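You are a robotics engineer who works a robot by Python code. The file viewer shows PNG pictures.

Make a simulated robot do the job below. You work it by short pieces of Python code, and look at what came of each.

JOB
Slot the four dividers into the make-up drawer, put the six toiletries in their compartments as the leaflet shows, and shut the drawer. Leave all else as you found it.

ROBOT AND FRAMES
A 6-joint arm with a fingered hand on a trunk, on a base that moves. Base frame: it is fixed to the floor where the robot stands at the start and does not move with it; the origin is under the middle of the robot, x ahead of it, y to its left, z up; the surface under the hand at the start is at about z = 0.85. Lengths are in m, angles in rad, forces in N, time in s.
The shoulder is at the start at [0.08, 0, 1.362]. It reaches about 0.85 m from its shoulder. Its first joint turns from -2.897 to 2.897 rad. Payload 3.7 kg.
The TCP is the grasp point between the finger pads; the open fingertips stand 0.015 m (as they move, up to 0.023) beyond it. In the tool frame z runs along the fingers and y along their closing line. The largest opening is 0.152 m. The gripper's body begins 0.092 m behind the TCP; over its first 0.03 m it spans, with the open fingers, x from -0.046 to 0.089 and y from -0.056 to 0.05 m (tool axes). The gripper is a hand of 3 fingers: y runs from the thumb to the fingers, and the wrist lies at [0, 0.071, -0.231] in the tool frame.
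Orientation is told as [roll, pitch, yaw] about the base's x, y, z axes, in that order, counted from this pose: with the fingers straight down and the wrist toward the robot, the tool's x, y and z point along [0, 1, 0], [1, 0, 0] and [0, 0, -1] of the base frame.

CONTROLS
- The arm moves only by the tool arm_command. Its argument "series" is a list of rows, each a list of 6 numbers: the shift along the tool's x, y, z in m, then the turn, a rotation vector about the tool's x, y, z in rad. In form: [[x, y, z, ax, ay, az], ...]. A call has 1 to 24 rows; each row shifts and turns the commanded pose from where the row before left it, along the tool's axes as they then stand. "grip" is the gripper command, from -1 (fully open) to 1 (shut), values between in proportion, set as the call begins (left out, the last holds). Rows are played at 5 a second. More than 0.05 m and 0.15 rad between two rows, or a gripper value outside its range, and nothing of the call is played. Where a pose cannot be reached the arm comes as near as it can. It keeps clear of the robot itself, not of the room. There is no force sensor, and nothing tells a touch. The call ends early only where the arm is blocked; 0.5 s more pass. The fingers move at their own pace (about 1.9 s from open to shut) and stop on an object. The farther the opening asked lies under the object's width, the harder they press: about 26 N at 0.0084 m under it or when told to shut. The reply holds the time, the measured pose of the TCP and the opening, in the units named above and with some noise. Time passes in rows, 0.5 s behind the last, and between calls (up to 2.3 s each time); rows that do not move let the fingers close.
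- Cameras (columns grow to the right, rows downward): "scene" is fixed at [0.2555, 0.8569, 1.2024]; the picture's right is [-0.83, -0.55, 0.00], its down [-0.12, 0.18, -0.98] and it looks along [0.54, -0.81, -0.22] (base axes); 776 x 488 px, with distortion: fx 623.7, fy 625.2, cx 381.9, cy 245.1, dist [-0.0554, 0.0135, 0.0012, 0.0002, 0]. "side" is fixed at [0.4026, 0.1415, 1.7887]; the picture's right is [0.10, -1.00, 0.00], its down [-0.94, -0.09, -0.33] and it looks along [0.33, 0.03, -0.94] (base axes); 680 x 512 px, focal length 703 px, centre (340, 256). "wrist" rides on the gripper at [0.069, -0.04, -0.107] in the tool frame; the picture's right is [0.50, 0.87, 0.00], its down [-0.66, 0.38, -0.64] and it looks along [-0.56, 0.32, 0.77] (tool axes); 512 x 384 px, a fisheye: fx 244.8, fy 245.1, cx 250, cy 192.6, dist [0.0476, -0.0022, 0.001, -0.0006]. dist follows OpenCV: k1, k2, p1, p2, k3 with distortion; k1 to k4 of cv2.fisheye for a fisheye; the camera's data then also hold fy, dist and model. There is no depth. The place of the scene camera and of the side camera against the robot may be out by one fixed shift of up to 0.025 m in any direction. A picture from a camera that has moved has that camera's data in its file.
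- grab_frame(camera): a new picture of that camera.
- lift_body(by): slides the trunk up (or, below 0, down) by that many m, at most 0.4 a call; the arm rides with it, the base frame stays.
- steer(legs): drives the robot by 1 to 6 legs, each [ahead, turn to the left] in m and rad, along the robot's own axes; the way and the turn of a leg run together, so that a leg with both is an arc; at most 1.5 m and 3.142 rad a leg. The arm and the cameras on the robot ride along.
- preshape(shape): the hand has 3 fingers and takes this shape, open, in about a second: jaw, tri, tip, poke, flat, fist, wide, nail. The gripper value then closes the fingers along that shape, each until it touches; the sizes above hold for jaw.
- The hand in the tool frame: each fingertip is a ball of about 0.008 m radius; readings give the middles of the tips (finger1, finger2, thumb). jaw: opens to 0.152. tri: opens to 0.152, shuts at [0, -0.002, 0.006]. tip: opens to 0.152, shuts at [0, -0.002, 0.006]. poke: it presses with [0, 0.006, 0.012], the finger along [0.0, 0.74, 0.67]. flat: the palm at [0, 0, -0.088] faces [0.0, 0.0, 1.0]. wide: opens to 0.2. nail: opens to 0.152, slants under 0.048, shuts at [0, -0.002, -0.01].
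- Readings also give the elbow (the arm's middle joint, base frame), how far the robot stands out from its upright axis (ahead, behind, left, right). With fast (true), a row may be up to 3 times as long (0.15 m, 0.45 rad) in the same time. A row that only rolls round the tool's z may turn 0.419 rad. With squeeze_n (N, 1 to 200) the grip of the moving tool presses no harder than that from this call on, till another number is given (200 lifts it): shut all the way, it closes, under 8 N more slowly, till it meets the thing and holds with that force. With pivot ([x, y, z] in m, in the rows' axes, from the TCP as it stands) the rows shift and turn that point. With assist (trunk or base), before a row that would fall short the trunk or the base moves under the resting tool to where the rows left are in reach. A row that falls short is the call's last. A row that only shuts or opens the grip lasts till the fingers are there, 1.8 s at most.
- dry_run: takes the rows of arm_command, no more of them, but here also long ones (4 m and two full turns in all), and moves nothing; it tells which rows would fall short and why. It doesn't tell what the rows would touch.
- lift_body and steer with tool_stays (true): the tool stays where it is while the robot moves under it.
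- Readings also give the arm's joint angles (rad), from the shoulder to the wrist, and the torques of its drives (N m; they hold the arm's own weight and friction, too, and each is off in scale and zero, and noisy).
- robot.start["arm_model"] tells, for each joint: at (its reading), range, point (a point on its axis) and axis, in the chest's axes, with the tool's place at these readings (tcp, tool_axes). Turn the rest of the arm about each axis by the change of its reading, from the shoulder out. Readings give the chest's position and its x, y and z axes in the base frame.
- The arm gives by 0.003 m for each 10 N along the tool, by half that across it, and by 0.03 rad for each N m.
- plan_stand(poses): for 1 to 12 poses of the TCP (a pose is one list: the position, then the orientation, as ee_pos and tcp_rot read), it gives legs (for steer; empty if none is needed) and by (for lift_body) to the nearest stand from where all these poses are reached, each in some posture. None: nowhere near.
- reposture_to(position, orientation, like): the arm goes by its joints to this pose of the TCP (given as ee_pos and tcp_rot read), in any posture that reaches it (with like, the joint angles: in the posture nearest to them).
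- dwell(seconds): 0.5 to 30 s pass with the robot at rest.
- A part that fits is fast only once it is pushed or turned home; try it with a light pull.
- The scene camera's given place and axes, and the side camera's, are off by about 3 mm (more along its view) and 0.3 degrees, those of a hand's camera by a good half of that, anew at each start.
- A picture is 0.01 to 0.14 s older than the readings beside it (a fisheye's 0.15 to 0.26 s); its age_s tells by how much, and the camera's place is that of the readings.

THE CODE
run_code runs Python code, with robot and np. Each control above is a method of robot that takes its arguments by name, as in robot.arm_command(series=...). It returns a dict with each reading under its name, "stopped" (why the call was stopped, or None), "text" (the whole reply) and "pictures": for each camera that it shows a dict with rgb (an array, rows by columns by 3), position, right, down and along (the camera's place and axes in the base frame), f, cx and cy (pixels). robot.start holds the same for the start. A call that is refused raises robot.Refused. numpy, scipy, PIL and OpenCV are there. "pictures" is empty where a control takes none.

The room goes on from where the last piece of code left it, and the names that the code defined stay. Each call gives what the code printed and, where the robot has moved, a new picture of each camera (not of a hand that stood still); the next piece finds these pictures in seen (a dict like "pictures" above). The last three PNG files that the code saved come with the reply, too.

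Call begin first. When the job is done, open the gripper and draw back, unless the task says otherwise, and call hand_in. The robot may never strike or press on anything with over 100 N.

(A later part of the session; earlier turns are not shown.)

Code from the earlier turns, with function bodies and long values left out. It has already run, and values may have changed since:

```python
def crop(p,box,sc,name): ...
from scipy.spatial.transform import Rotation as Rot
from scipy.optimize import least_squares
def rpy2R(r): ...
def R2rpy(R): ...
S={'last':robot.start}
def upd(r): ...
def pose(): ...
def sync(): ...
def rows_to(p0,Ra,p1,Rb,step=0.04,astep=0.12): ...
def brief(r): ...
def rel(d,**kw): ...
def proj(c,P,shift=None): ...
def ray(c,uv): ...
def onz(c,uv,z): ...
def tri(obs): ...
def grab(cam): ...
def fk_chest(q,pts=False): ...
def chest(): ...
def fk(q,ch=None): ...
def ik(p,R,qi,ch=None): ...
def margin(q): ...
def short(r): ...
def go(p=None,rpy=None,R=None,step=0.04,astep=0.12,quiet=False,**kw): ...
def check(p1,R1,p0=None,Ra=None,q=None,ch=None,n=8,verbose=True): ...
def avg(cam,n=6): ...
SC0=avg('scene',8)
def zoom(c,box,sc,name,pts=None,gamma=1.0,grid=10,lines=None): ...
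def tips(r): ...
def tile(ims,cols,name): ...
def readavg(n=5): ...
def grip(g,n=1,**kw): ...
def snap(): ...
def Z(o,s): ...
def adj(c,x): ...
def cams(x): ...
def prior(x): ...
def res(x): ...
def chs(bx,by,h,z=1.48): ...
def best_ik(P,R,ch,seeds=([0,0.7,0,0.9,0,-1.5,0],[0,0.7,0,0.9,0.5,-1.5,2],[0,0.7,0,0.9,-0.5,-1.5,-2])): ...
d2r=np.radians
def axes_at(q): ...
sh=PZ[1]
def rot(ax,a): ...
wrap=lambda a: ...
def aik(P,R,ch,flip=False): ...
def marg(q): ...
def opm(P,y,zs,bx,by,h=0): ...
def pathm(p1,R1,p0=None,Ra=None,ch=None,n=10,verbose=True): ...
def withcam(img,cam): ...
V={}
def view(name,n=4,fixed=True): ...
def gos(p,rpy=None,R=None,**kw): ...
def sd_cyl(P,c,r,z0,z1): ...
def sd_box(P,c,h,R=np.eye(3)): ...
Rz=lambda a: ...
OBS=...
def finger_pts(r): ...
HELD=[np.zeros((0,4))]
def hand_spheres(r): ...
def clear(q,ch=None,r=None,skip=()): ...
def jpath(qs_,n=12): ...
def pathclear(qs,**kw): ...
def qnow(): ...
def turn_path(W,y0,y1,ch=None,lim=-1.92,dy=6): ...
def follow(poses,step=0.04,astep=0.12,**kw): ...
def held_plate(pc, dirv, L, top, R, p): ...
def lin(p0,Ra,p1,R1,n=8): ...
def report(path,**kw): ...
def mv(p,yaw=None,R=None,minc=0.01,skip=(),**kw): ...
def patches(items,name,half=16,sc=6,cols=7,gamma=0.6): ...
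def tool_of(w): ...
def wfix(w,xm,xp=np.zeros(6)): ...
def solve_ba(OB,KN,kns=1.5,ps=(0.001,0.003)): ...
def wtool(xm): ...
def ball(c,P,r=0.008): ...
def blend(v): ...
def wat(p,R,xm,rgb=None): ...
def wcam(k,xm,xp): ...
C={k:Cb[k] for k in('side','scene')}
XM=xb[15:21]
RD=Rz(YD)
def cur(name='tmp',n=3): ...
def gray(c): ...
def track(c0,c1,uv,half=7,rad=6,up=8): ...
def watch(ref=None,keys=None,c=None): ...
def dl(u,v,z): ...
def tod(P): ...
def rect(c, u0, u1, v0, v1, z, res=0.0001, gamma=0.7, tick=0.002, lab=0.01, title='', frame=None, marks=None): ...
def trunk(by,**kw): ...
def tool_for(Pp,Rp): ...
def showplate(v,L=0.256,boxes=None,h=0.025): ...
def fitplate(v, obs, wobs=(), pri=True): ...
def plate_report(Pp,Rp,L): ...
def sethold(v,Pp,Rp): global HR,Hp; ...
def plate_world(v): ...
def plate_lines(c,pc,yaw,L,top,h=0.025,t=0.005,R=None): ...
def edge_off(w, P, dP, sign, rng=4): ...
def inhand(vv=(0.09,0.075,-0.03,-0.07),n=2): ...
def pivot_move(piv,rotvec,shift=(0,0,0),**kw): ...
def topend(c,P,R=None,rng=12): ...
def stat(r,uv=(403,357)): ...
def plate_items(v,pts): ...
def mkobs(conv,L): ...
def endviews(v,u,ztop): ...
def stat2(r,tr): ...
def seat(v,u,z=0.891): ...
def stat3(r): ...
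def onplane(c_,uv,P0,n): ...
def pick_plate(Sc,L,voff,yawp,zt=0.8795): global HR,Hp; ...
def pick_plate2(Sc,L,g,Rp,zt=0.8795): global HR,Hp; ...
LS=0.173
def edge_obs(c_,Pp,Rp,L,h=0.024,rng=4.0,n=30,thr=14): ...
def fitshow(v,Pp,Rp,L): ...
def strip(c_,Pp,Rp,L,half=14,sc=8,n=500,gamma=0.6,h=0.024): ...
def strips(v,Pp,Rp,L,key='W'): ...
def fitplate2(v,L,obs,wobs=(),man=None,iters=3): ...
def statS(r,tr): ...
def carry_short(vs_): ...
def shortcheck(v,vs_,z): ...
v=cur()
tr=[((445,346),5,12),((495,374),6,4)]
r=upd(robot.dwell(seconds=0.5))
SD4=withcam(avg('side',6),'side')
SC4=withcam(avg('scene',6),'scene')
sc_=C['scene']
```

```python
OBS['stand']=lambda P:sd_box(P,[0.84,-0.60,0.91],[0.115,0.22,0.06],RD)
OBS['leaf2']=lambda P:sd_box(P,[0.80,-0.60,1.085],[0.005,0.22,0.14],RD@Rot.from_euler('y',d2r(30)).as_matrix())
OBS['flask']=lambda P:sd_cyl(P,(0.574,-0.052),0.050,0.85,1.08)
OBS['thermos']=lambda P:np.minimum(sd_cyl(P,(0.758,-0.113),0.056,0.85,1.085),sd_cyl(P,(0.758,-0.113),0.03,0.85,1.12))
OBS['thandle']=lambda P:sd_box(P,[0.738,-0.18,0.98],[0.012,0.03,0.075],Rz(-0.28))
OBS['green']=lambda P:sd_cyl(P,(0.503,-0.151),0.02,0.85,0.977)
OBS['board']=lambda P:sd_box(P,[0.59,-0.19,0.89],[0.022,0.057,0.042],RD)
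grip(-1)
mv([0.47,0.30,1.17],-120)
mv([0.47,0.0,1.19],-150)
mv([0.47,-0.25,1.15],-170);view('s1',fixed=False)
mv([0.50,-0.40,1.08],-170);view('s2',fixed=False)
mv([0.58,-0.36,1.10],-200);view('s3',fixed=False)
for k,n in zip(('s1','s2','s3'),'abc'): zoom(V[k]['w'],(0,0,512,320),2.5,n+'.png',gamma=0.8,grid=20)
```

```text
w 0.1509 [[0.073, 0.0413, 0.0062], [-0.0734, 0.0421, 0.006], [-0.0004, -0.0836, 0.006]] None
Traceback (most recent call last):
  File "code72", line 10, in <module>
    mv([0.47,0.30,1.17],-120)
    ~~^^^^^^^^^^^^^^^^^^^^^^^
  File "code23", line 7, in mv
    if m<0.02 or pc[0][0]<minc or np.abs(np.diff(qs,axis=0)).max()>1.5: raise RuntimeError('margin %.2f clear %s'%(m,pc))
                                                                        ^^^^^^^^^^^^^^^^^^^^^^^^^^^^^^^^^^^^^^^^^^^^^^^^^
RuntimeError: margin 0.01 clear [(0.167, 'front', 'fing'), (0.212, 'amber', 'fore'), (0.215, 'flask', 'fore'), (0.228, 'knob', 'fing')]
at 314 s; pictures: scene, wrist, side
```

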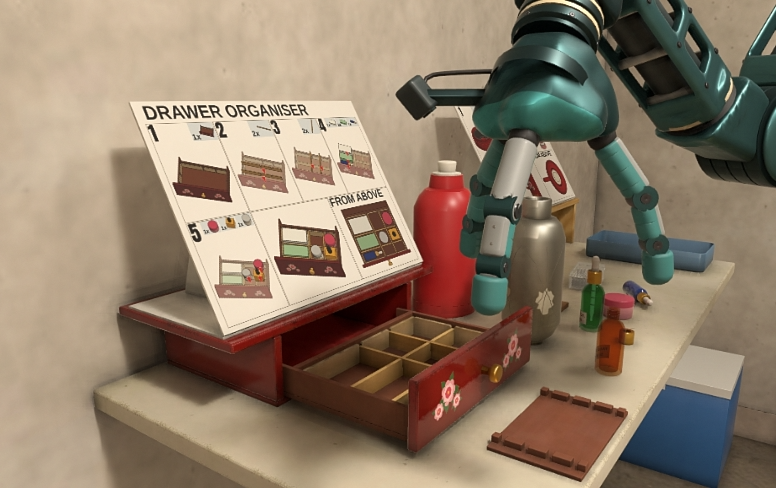

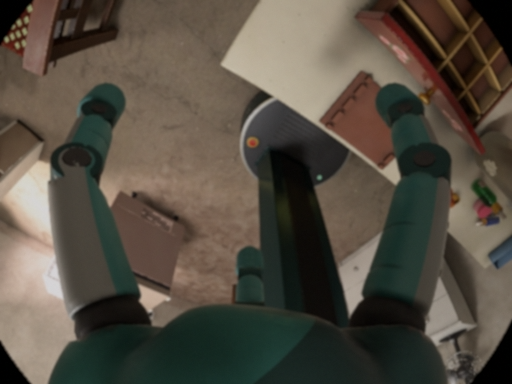

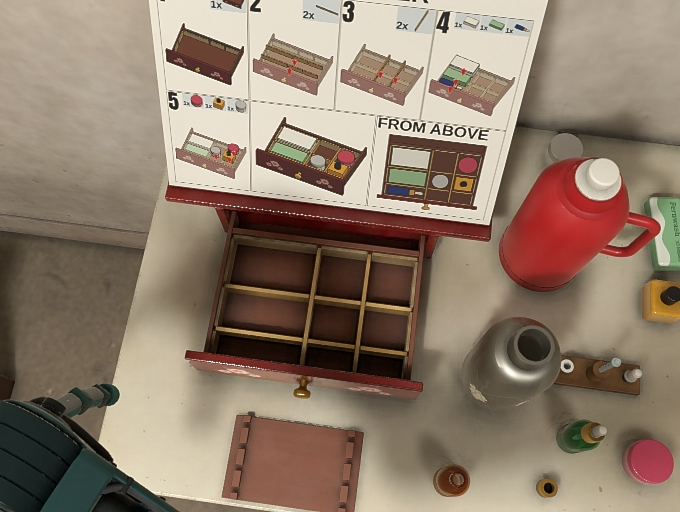

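```python
def armdir(p,ch=None):
    ch=ch or chest();s_=ch[0]+ch[1]@sh;return np.degrees(np.arctan2(p[1]-s_[1],p[0]-s_[0]))
def Ry(y): return rpy2R([0,0,d2r(y)])
def plan(wps,n=6):
    path=[];p0,Ra=S['cp'],S['cR']
    for p,R in wps:
        R=Ry(R) if np.isscalar(R) else R;path+=lin(p0,Ra,p,R,n);p0,Ra=np.array(p,float),R
    return path
def run(wps,minc=0.015,skip=(),minm=0.03,**kw):
    path=plan(wps);m,pc=report(path,skip=skip);qs=[qnow()]+[x[2] for x in path]
    if m<minm or pc[0][0]<minc or np.abs(np.diff(qs,axis=0)).max()>1.5: raise RuntimeError('refused by my check')
    return follow([(p,Ry(R) if np.isscalar(R) else R) for p,R in wps],**kw)
def relw(p,rel): return (p,armdir(p)+rel)
run([relw([0.52,0.25,1.14],-150),relw([0.57,0.0,1.15],-155),relw([0.53,-0.27,1.14],-155)]);view('s1',fixed=False)
run([relw([0.50,-0.42,1.06],-130)]);view('s2',fixed=False)
run([relw([0.60,-0.38,1.10],-160)]);view('s3',fixed=False)
for k,n in zip(('s1','s2','s3'),'abc'): zoom(V[k]['w'],(0,0,512,320),2.5,n+'.png',gamma=0.8,grid=20)
```

```text
margin 0.04 jump 0.12 [(0.052, 'flask', 'fing'), (0.079, 'thermos', 'fing'), (0.117, 'thandle', 'fing'), (0.149, 'green', 'fing')]
t 319.0 pos [0.5277, -0.2709, 1.1365] rot [-0.003, 0.002, 2.916] w 0.1507 stop None q [0.74, 0.476, 0.0, 1.988, 0.337, -1.82, 2.82]
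margin 0.23 jump 0.14 [(0.128, 'flask', 'fing'), (0.14, 'green', 'fing'), (0.158, 'thandle', 'fing'), (0.162, 'stand', 'fing')]
t 321.1 pos [0.4968, -0.4214, 1.0573] rot [-0.01, -0.006, 3.093] w 0.1507 stop None q [1.037, 0.642, 0.0, 1.326, 0.567, -1.55, 2.267]
margin 0.22 jump 0.09 [(0.104, 'leaf2', 'fing'), (0.127, 'stand', 'fing'), (0.155, 'board', 'fing'), (0.155, 'thandle', 'fing')]
t 322.7 pos [0.5966, -0.3823, 1.0974] rot [-0.007, -0.003, 2.756] w 0.1507 stop None q [0.791, 0.726, 0.0, 1.318, 0.264, -1.398, 2.78]
at 323 s; pictures: scene, wrist, side, a.png, b.png, c.png
```

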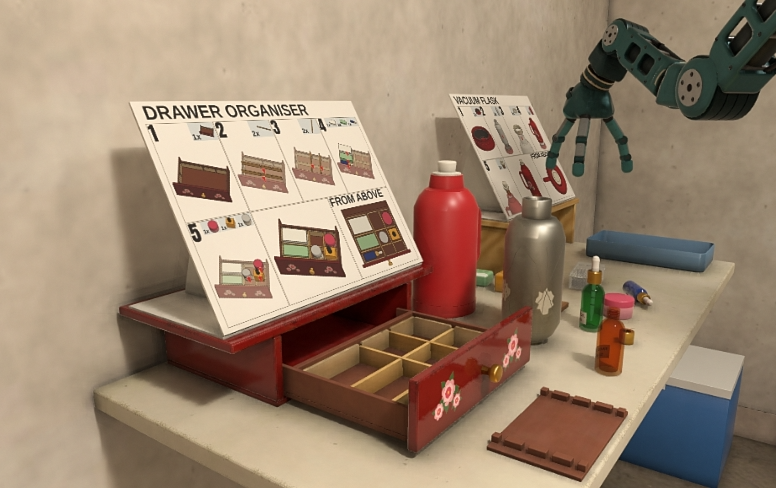

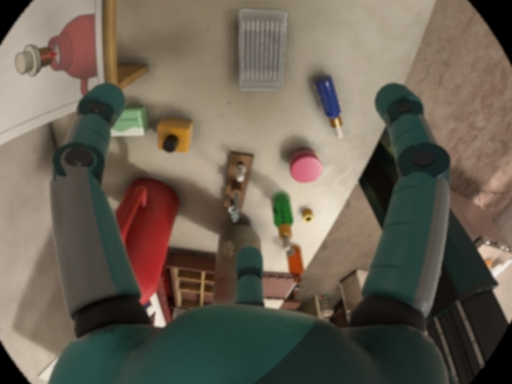

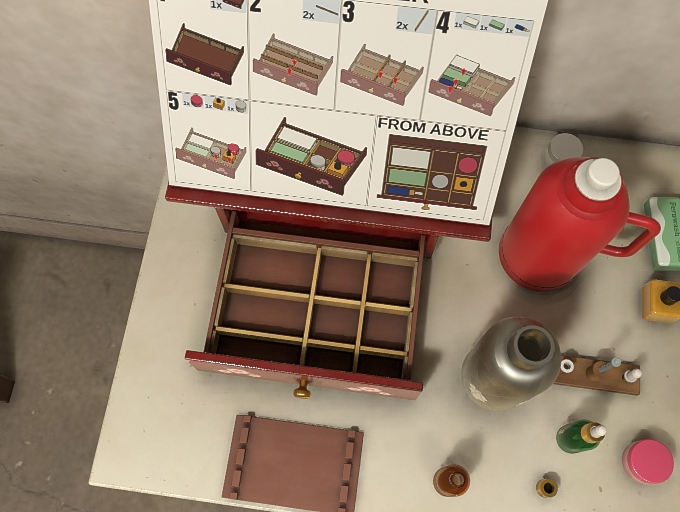

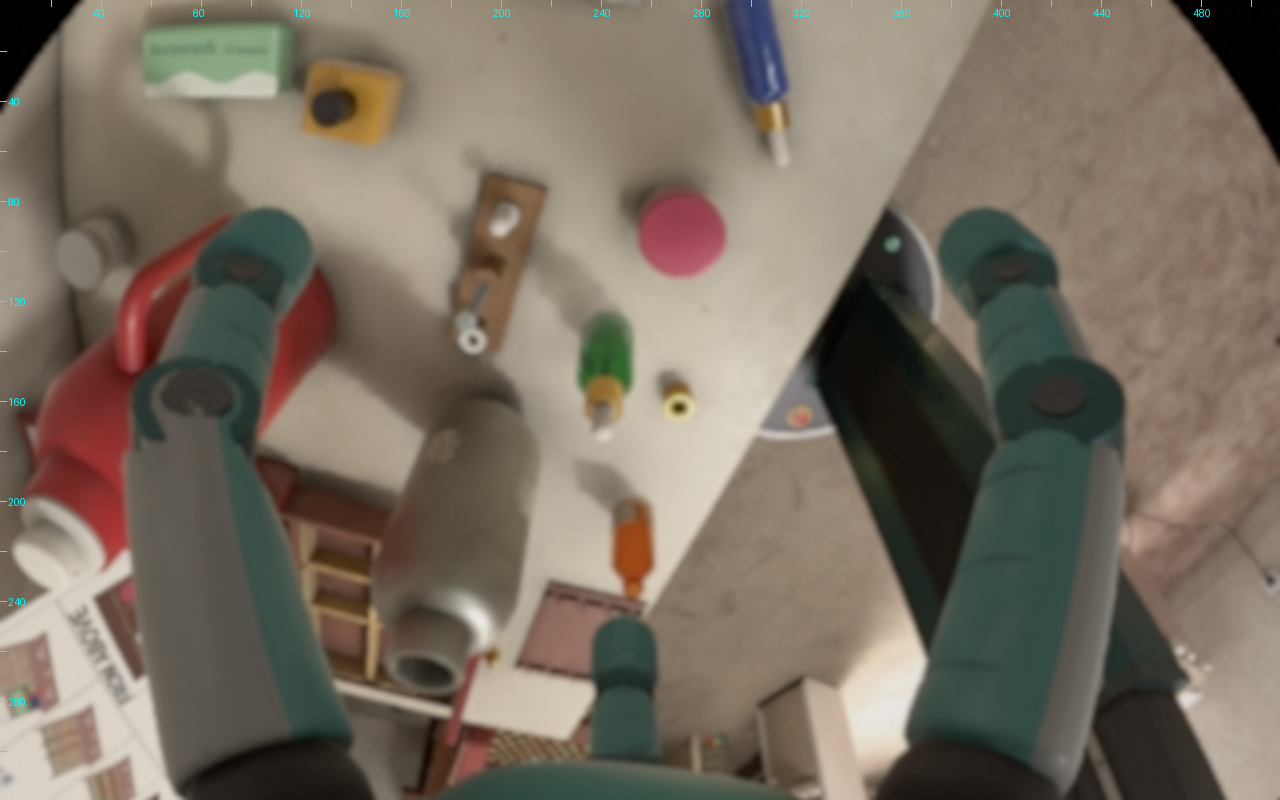

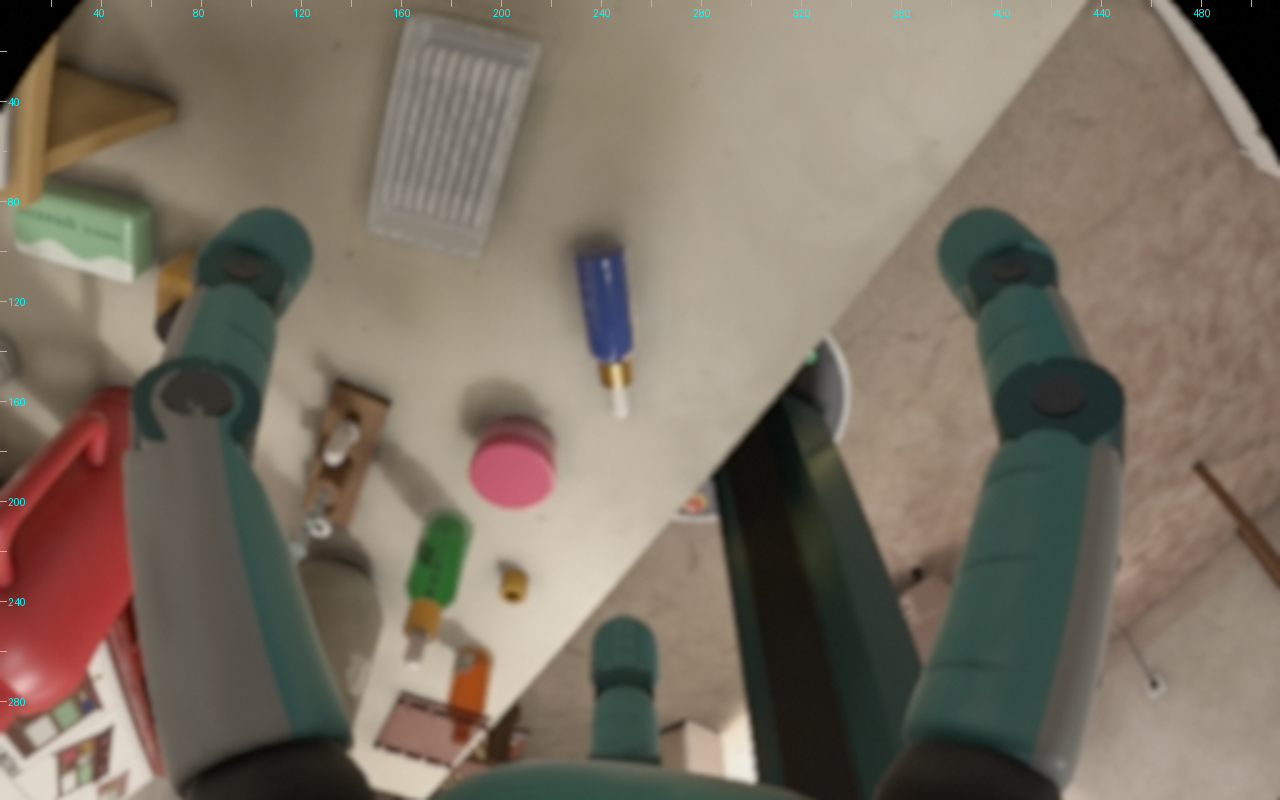

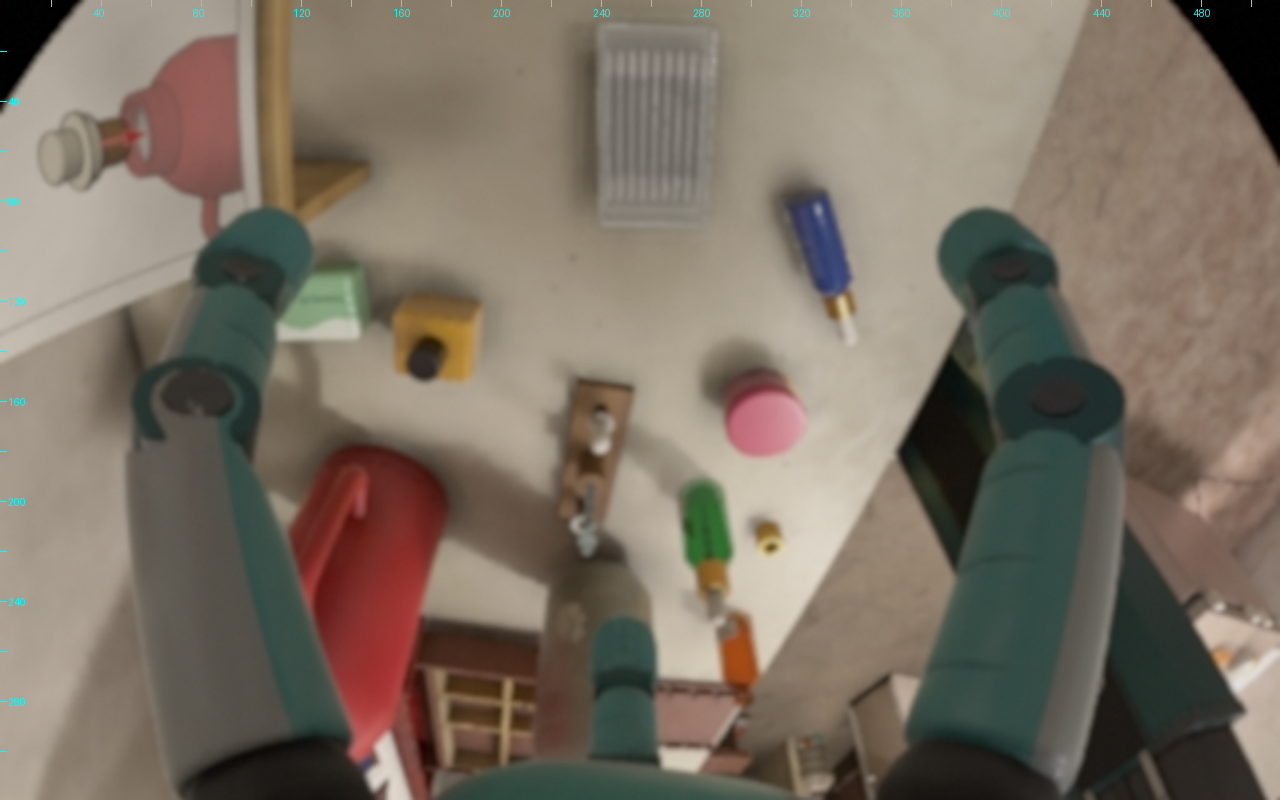

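```python
LOG=[]
_go=go;_follow=follow
def logit(r):
    LOG.append((S['cp'].copy(),S['cR'].copy(),np.array(r['ee_pos']),rpy2R(r['tcp_rot'])));return r
def go(*a_,**k): return logit(_go(*a_,**k))
def follow(*a_,**k): return logit(_follow(*a_,**k))
def refit(extra=(),n=12,vs=()):
    D=list(extra)+LOG[-n:];c0=S['cp'].copy()
    def res(x):
        Q=Rot.from_rotvec(x[3:]).as_matrix()
        return np.concatenate([np.r_[(c0+Q@(cp-c0)+x[:3]-p)/0.001,Rot.from_matrix(Q@cR@R.T).as_rotvec()/0.003] for cp,cR,p,R in D])
    s_=least_squares(res,np.zeros(6),x_scale=0.001,loss='soft_l1');x=s_.x;Q=Rot.from_rotvec(x[3:]).as_matrix()
    print('frame corr',(x*1e3).round(1),'n',len(D),'rms %.2f'%np.sqrt(np.mean(s_.fun**2)))
    T=lambda cp,cR:(c0+Q@(cp-c0)+x[:3],Q@cR)
    S['cp'],S['cR']=T(S['cp'],S['cR'])
    LOG[:]=[T(cp,cR)+(p,R) for cp,cR,p,R in LOG]
    for k in vs: V[k]['cp'],V[k]['cR']=T(V[k]['cp'],V[k]['cR'])
ex=[(V[k]['cp'],V[k]['cR'],V[k]['p'],V[k]['R']) for k in('s1','s2','s3')]+[(V[k]['cp'],V[k]['cR'])+tool_of(V[k]['w']) for k in('s1','s2','s3')]
ex+=[(np.array([0.5,0.36,1.06]),Ry(-90),np.array([0.5009,0.3593,1.0607]),rpy2R([0.003,0.007,-1.58])),(np.array([0.4,0.42,1.1]),Ry(-90),np.array([0.4009,0.4195,1.1004]),rpy2R([-0.004,0.004,-1.578]))]
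refit(ex,vs=('s1','s2','s3'))
def WC(k):
    p,R=blend(V[k]);return wat(p,R,XM,V[k]['w']['rgb'])
s1,s2,s3=WC('s1'),WC('s2'),WC('s3');z25=Z((0,0),2.5)
def T3(name,*L):
    P,e_=tri([(c_,z25(*uv) if c_.get('model')=='fisheye' else np.array(uv)) for c_,uv in L]);print(name,P,[x.tolist() for x in e_]);return P
T3('pink top',(s1,(683,236)),(s2,(512,472)),(s3,(765,423)),(C['side'],(652,461)))
T3('box A',(s2,(370,228)),(s3,(601,225)));T3('box B',(s2,(479,258)),(s3,(710,224)));T3('box C',(s2,(543,42)),(s3,(717,28)));T3('box D',(s2,(409,12)),(s3,(599,24)))
T3('blue tip',(s1,(783,165)),(s2,(621,417)),(s3,(852,345)));T3('blue shoulder',(s1,(769,102)),(s2,(615,362)),(s3,(838,294)))
T3('yellow cap',(s1,(328,105)),(s3,(424,362)),(C['side'],(672,294)))
T3('green corner',(s1,(278,98)),(s2,(131,280)),(s3,(360,338)))
T3('grey top',(s1,(79,260)),(C['side'],(565,148)))
T3('stand foot',(s2,(177,110)),(s3,(370,170)))
T3('pipette',(s1,(466,322)),(s3,(586,545)),(C['side'],(615,362)))
T3('bulb',(s1,(502,222)),(s2,(337,455)),(s3,(600,442)),(C['side'],(637,373)))
T3('thermos cap',(s1,(42,555)),(C['side'],(603,173)))
def rectw(c_,x0,x1,y0,y1,z,res=0.0005,**k): return rect(c_,x0,x1,y0,y1,z,res=res,tick=0.01,lab=0.05,frame=(np.zeros(3),np.eye(3)),**k)
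tile([rectw(c_,0.38,0.98,-0.52,-0.05,0.88,res=0.0009) for c_ in(s1,s2,s3)],3,'a.png')
```

```text
frame corr [-3.6 -2.  -3.6  5.5  0.5 -5.6] n 8 rms 0.97
pink top [ 0.484  -0.2473  0.8804] [[-0.5, -0.8], [1.0, 1.1], [0.4, -0.4], [-0.8, -1.4]]
box A [ 0.6064 -0.3621  0.8816] [[0.1, 0.5], [-0.2, -0.4]]
box B [ 0.5497 -0.3725  0.8884] [[-0.0, -0.0], [0.0, 0.0]]
box C [ 0.5633 -0.4733  0.8724] [[-0.1, 1.1], [-0.2, -0.9]]
box D [ 0.6197 -0.4656  0.8886] [[-0.0, 0.7], [-0.2, -0.6]]
blue tip [ 0.4395 -0.3068  0.8676] [[-0.6, -0.3], [0.8, 0.6], [-0.2, -0.2]]
blue shoulder [ 0.461  -0.3395  0.8693] [[0.2, -0.0], [0.0, 0.3], [-0.3, -0.2]]
yellow cap [ 0.6994 -0.2776  0.9019] [[0.5, 0.7], [0.1, -0.4], [0.5, -0.8]]
green corner [ 0.7509 -0.2732  0.872 ] [[-1.5, -0.6], [1.4, 0.8], [0.0, -0.2]]
grey top [ 0.9127 -0.1428  0.8879] [[0.6, 0.1], [0.4, -0.8]]
stand foot [ 0.7438 -0.3771  0.855 ] [[0.1, 0.6], [-0.2, -0.5]]
pipette [ 0.592  -0.1832  0.9426] [[-0.0, 0.7], [0.8, -0.6], [0.1, -1.3]]
bulb [ 0.5896 -0.2283  0.8972] [[-0.7, 0.8], [0.3, -0.8], [0.8, 0.1], [0.4, -0.5]]
thermos cap [ 0.7608 -0.1152  1.1111] [[1.2, 0.1], [0.7, -1.3]]
at 323 s; pictures: a.png
```

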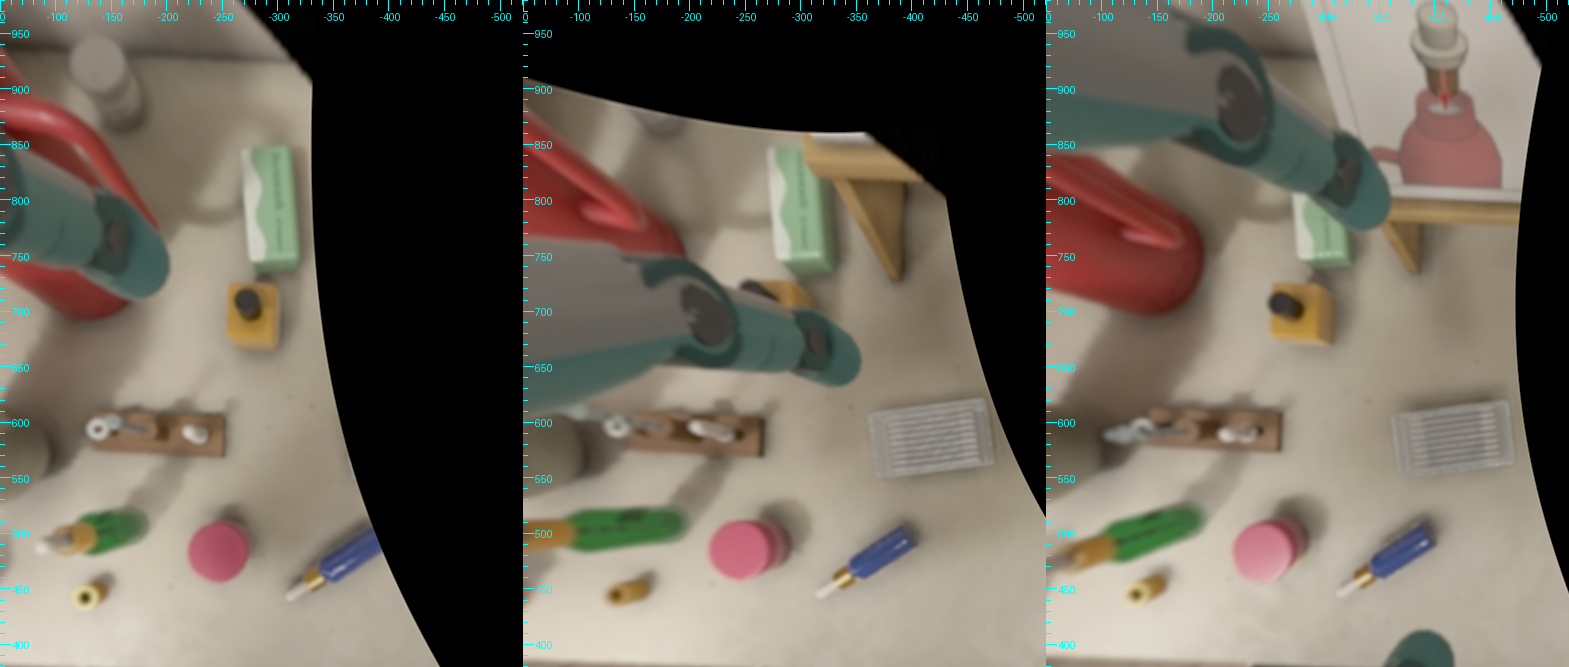

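```python
for n,A_,B_ in[('top FL',(166,193),(231,349)),('top FR',(490,232),(431,267)),('leaf BL',(169,184),(223,335)),('leaf BR',(490,223),(425,264))]:
    P,e_=tri([(C['side'],A_),(C['scene'],B_)]);print(n,(tod(P)*1e3).round(1),e_)
zoom(SD4,(150,165,250,245),6,'a.png',gamma=0.7);zoom(SC4,(190,310,300,420),6,'b.png',gamma=0.7)
run([([0.40,-0.42,1.10],armdir([0.40,-0.42])-140)])
run([([0.22,-0.45,1.0],armdir([0.22,-0.45])-150)]);view('u1',fixed=False)
zoom(V['u1']['w'],(0,0,512,384),2.5,'c.png',gamma=0.6,grid=20)
```

```text
top FL [ 96.7 213.  948.3] [array([1.1, 1.9]), array([-2.3, -1.1])]
top FR [  97.1 -214.9  951.8] [array([0.7, 2.2]), array([-1.7, -0.6])]
leaf BL [107.9 210.3 960.1] [array([-0.2, -0.3]), array([0.3, 0.1])]
leaf BR [ 108.1 -213.4  955.6] [array([0.7, 2.2]), array([-1.7, -0.6])]
margin 0.25 jump 0.09 [(0.133, 'leaf2', 'fing'), (0.143, 'stand', 'fing'), (0.162, 'board', 'fing'), (0.173, 'green', 'fing')]
t 325.0 pos [0.4025, -0.4201, 1.1002] rot [0.005, -0.001, 2.757] w 0.1507 stop None q [1.189, 0.513, 0.0, 1.745, 0.483, -1.712, 2.541]
margin 0.34 jump 0.06 [(0.159, 'table', 'fing'), (0.228, 'green', 'fing'), (0.256, 'board', 'fing'), (0.256, 'flask', 'fore')]
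t 326.7 pos [0.2203, -0.4499, 1.0016] rot [0.001, -0.002, 2.185] w 0.1507 stop None q [1.566, 0.314, 0.0, 1.672, 0.38, -1.4, 2.58]
at 327 s; pictures: scene, wrist, side, a.png, b.png, c.png
```

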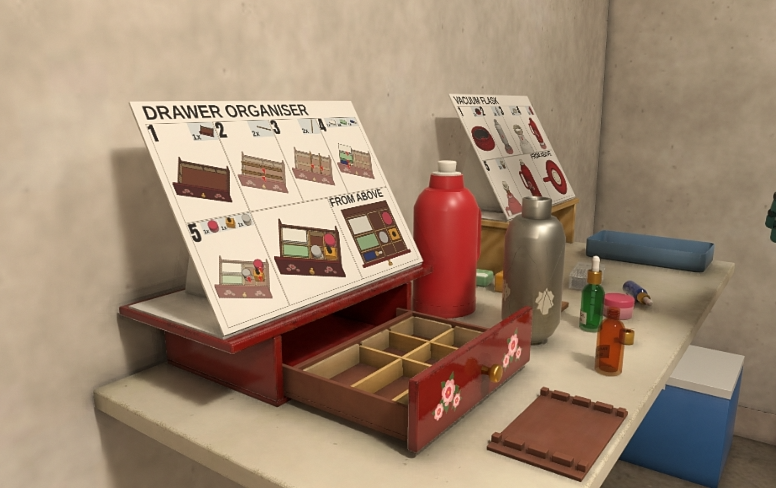

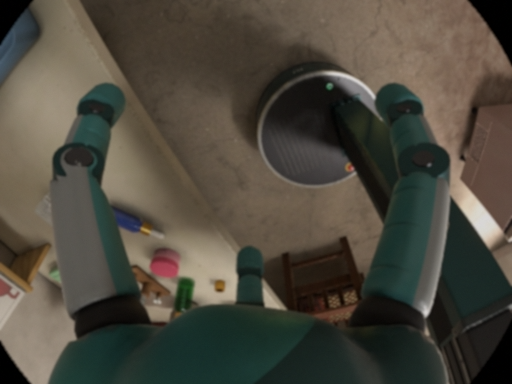

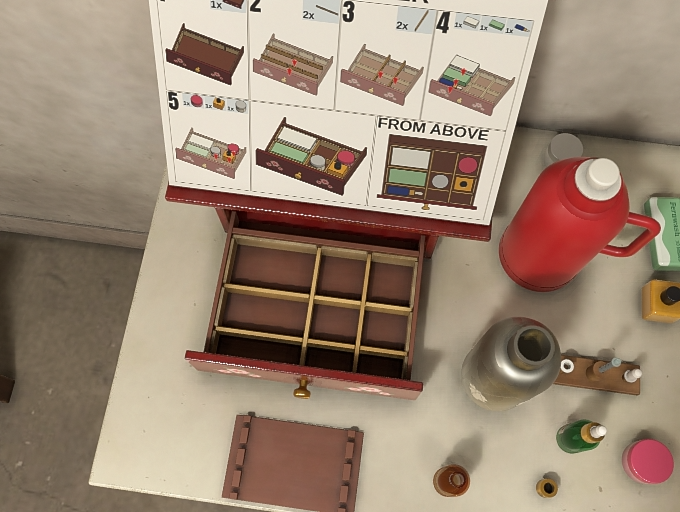

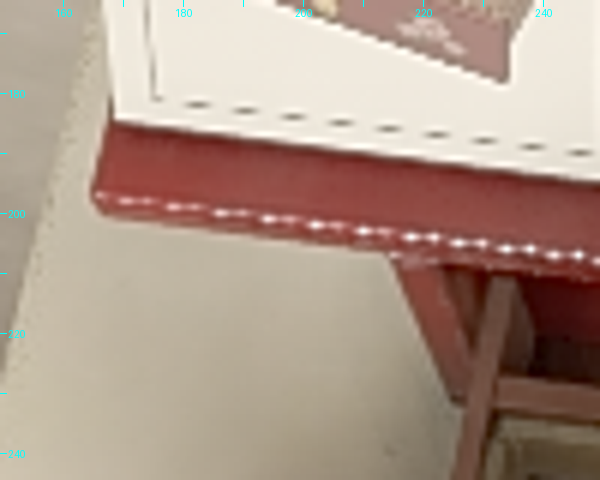

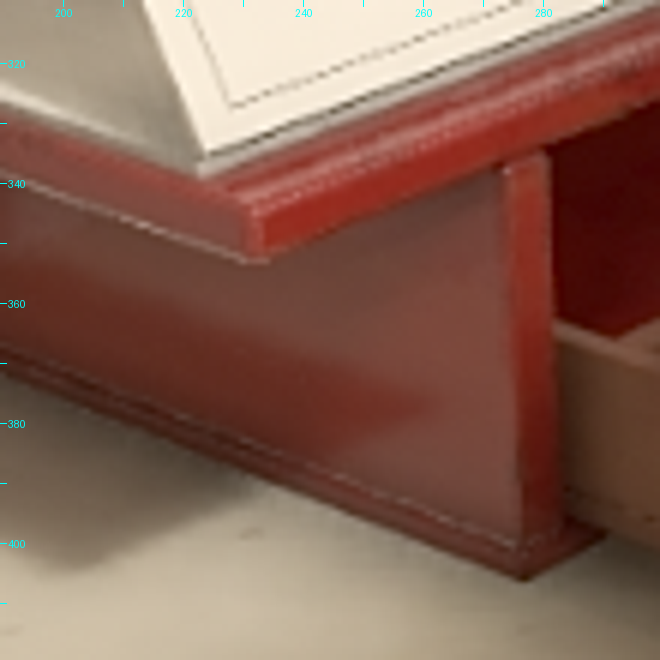

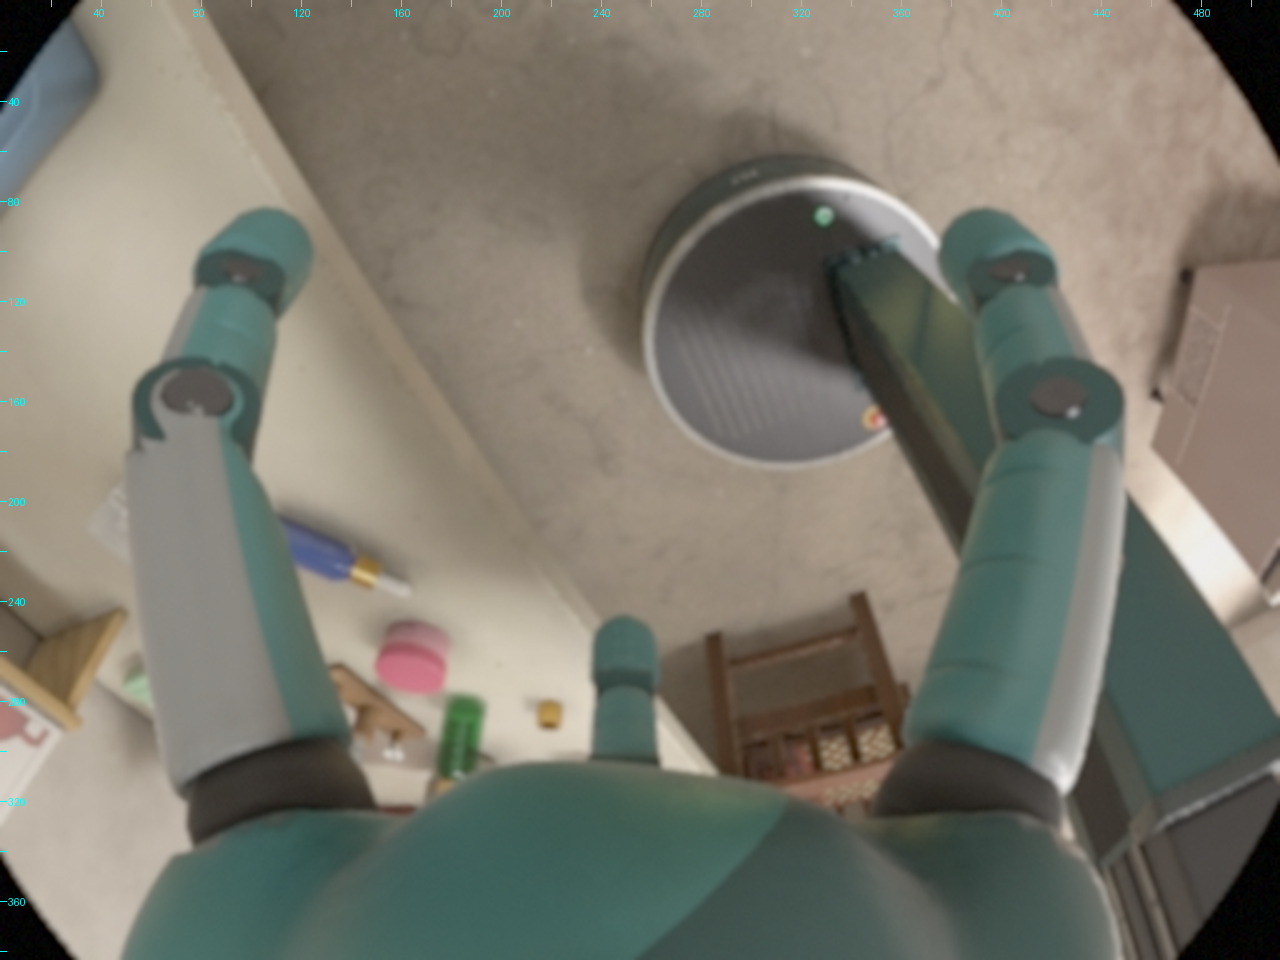

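```python
u1=WC('u1')
for z in(0.25,0.3,0.35): print(z,[onz(u1,z25(*p_),z)[:2].round(3).tolist() for p_ in[(835,272),(895,250),(862,378),(645,330),(780,465),(810,175)]])
run([([0.17,-0.48,0.93],115)])
trunk(-0.25)
run([([0.17,-0.48,0.66],100)]);view('u2',fixed=False)
zoom(V['u2']['w'],(0,0,512,384),2.5,'c.png',gamma=0.6,grid=20)
```

```text
0.25 [[0.031, -0.102], [-0.069, -0.103], [0.033, 0.101], [0.335, -0.125], [0.217, 0.224], [0.024, -0.258]]
0.3 [[0.04, -0.126], [-0.054, -0.128], [0.042, 0.065], [0.326, -0.148], [0.215, 0.181], [0.034, -0.273]]
0.35 [[0.049, -0.151], [-0.04, -0.152], [0.051, 0.029], [0.318, -0.171], [0.214, 0.137], [0.043, -0.289]]
margin 0.43 jump 0.07 [(0.15, 'table', 'fing'), (0.276, 'amber', 'fore'), (0.287, 'green', 'fore'), (0.296, 'flask', 'fore')]
t 328.6 pos [0.1715, -0.4807, 0.9321] rot [0.0, 0.002, 2.011] w 0.1507 stop None q [1.662, 0.363, 0.0, 1.33, 0.375, -1.094, 2.539]
t 332.1 pos [0.1722, -0.4795, 0.6828] rot [-0.001, 0.002, 2.011] w 0.1507 stop None q [1.66, 0.363, 0.0, 1.318, 0.377, -1.082, 2.536]
chest dz -0.24560000000000004
read-cmd [2.2 0.5 2.8]
margin 0.14 jump 0.06 [(0.128, 'table', 'palm'), (0.206, 'amber', 'upper'), (0.242, 'green', 'fore'), (0.291, 'flask', 'upper')]
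t 333.1 pos [0.1705, -0.4813, 0.6624] rot [0.003, 0.004, 1.746] w 0.1507 stop None q [1.618, 0.342, 0.0, 1.271, 0.178, -0.932, 2.859]
at 334 s; pictures: scene, wrist, side, c.png
```

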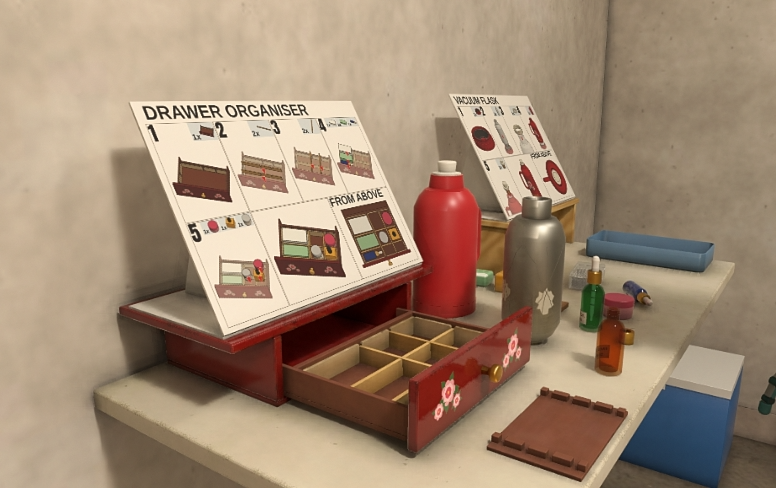

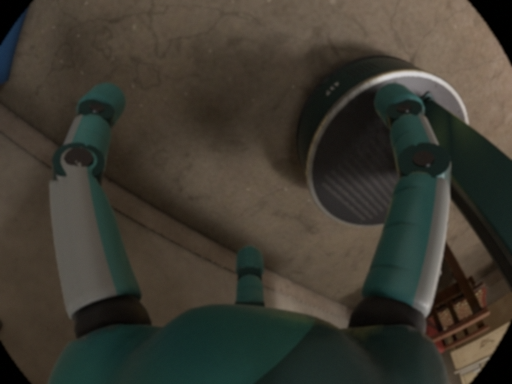

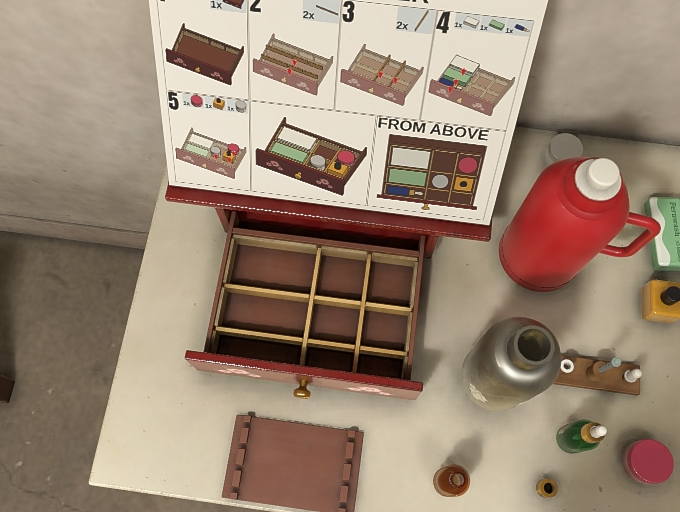

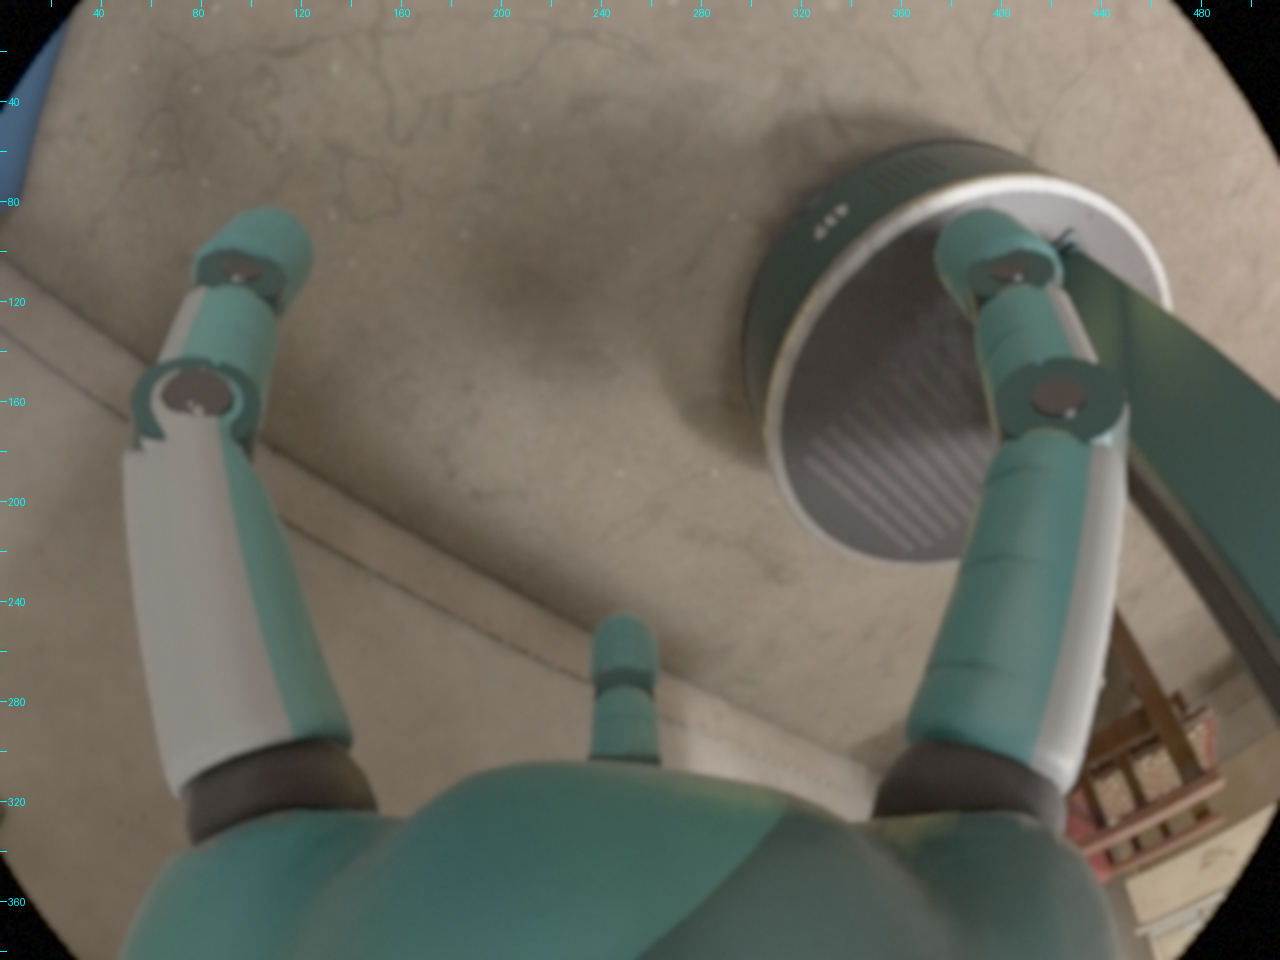

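```python
import inspect
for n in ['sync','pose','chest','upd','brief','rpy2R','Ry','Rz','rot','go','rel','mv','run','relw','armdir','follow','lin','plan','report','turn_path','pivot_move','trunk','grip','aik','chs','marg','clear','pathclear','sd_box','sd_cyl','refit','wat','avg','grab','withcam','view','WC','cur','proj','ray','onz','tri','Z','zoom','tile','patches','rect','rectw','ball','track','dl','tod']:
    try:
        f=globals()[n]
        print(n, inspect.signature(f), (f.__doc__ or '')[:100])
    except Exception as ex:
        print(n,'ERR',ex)
print(OBS.keys())
print(S.keys())
print(pose(), chest())
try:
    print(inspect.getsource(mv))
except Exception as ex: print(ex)
```

```text
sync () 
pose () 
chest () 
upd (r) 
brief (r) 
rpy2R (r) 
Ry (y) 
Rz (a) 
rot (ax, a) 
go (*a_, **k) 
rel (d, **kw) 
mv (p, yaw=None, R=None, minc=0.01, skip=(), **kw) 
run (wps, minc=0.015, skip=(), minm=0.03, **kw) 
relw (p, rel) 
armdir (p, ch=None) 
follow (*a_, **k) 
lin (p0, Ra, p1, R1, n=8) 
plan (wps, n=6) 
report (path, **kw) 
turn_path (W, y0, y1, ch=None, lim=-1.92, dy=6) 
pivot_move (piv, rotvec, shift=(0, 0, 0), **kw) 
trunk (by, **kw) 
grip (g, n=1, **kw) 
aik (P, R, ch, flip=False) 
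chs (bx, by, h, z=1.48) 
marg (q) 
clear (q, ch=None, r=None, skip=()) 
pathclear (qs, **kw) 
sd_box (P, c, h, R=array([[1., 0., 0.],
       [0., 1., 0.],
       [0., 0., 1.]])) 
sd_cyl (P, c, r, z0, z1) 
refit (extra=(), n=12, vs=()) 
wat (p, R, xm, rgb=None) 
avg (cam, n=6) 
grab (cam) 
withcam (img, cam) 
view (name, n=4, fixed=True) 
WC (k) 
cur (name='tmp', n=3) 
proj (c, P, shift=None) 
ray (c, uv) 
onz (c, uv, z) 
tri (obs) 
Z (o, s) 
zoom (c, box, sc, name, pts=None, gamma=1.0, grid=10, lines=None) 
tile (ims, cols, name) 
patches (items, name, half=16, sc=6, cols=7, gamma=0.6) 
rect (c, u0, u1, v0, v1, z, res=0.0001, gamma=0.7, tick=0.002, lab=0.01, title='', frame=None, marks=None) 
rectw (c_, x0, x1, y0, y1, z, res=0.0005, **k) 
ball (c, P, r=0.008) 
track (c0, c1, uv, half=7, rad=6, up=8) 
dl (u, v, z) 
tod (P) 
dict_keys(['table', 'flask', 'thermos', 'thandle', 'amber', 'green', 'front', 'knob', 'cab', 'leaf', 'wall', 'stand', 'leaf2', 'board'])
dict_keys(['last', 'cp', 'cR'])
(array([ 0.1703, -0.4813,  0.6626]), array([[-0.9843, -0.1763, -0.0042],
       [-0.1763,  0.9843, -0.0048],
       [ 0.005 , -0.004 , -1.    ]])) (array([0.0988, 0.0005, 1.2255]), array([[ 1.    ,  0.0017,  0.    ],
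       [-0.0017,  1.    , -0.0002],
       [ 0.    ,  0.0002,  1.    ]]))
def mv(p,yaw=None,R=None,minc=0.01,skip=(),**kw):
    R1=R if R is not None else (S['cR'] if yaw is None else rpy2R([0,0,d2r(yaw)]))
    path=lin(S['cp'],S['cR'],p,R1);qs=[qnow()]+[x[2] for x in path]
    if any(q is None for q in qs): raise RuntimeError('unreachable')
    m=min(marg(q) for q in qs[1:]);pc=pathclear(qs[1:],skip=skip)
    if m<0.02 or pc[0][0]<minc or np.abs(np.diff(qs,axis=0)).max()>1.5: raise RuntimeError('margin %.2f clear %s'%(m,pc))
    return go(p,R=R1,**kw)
at 334 s; pictures: none, as the robot has not moved
```

```python
LOG.clear()
r=trunk(0.25); sync()
print(qnow(), S['last']['joint_angles'] if 'joint_angles' in S['last'] else S['last'].keys())
r=mv([0.25,-0.45,1.02],yaw=100)
print(pose()[0], chest()[0])
```

```text
t 337.0 pos [0.1714, -0.4801, 0.9119] rot [0.005, 0.004, 1.748] w 0.1507 stop None q [1.618, 0.342, 0.0, 1.29, 0.175, -0.949, 2.861]
chest dz 0.24499999999999988
read-cmd [ 1.4 -0.1  1.9]
[ 1.62    0.3339  0.      1.3045  0.1751 -0.9554  2.8612] dict_keys(['stopped', 'text', 'time_s', 'ee_pos', 'tcp_rot', 'gripper_width', 'shape', 'fingertips', 'joint angles', 'joint torques', 'elbow', 'trunk travel left (down, up)', 'robot x, y, heading', 'stands out', 'chest position', 'chest axes', 'pictures'])
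Traceback (most recent call last):
  File "code80", line 4, in <module>
    r=mv([0.25,-0.45,1.02],yaw=100)
  File "code23", line 7, in mv
    if m<0.02 or pc[0][0]<minc or np.abs(np.diff(qs,axis=0)).max()>1.5: raise RuntimeError('margin %.2f clear %s'%(m,pc))
                                                                        ^^^^^^^^^^^^^^^^^^^^^^^^^^^^^^^^^^^^^^^^^^^^^^^^^
RuntimeError: margin -0.12 clear [(0.123, 'table', 'fing'), (0.256, 'amber', 'fore'), (0.264, 'green', 'fore'), (0.271, 'flask', 'fore')]
at 337 s; pictures: scene, wrist, side
```

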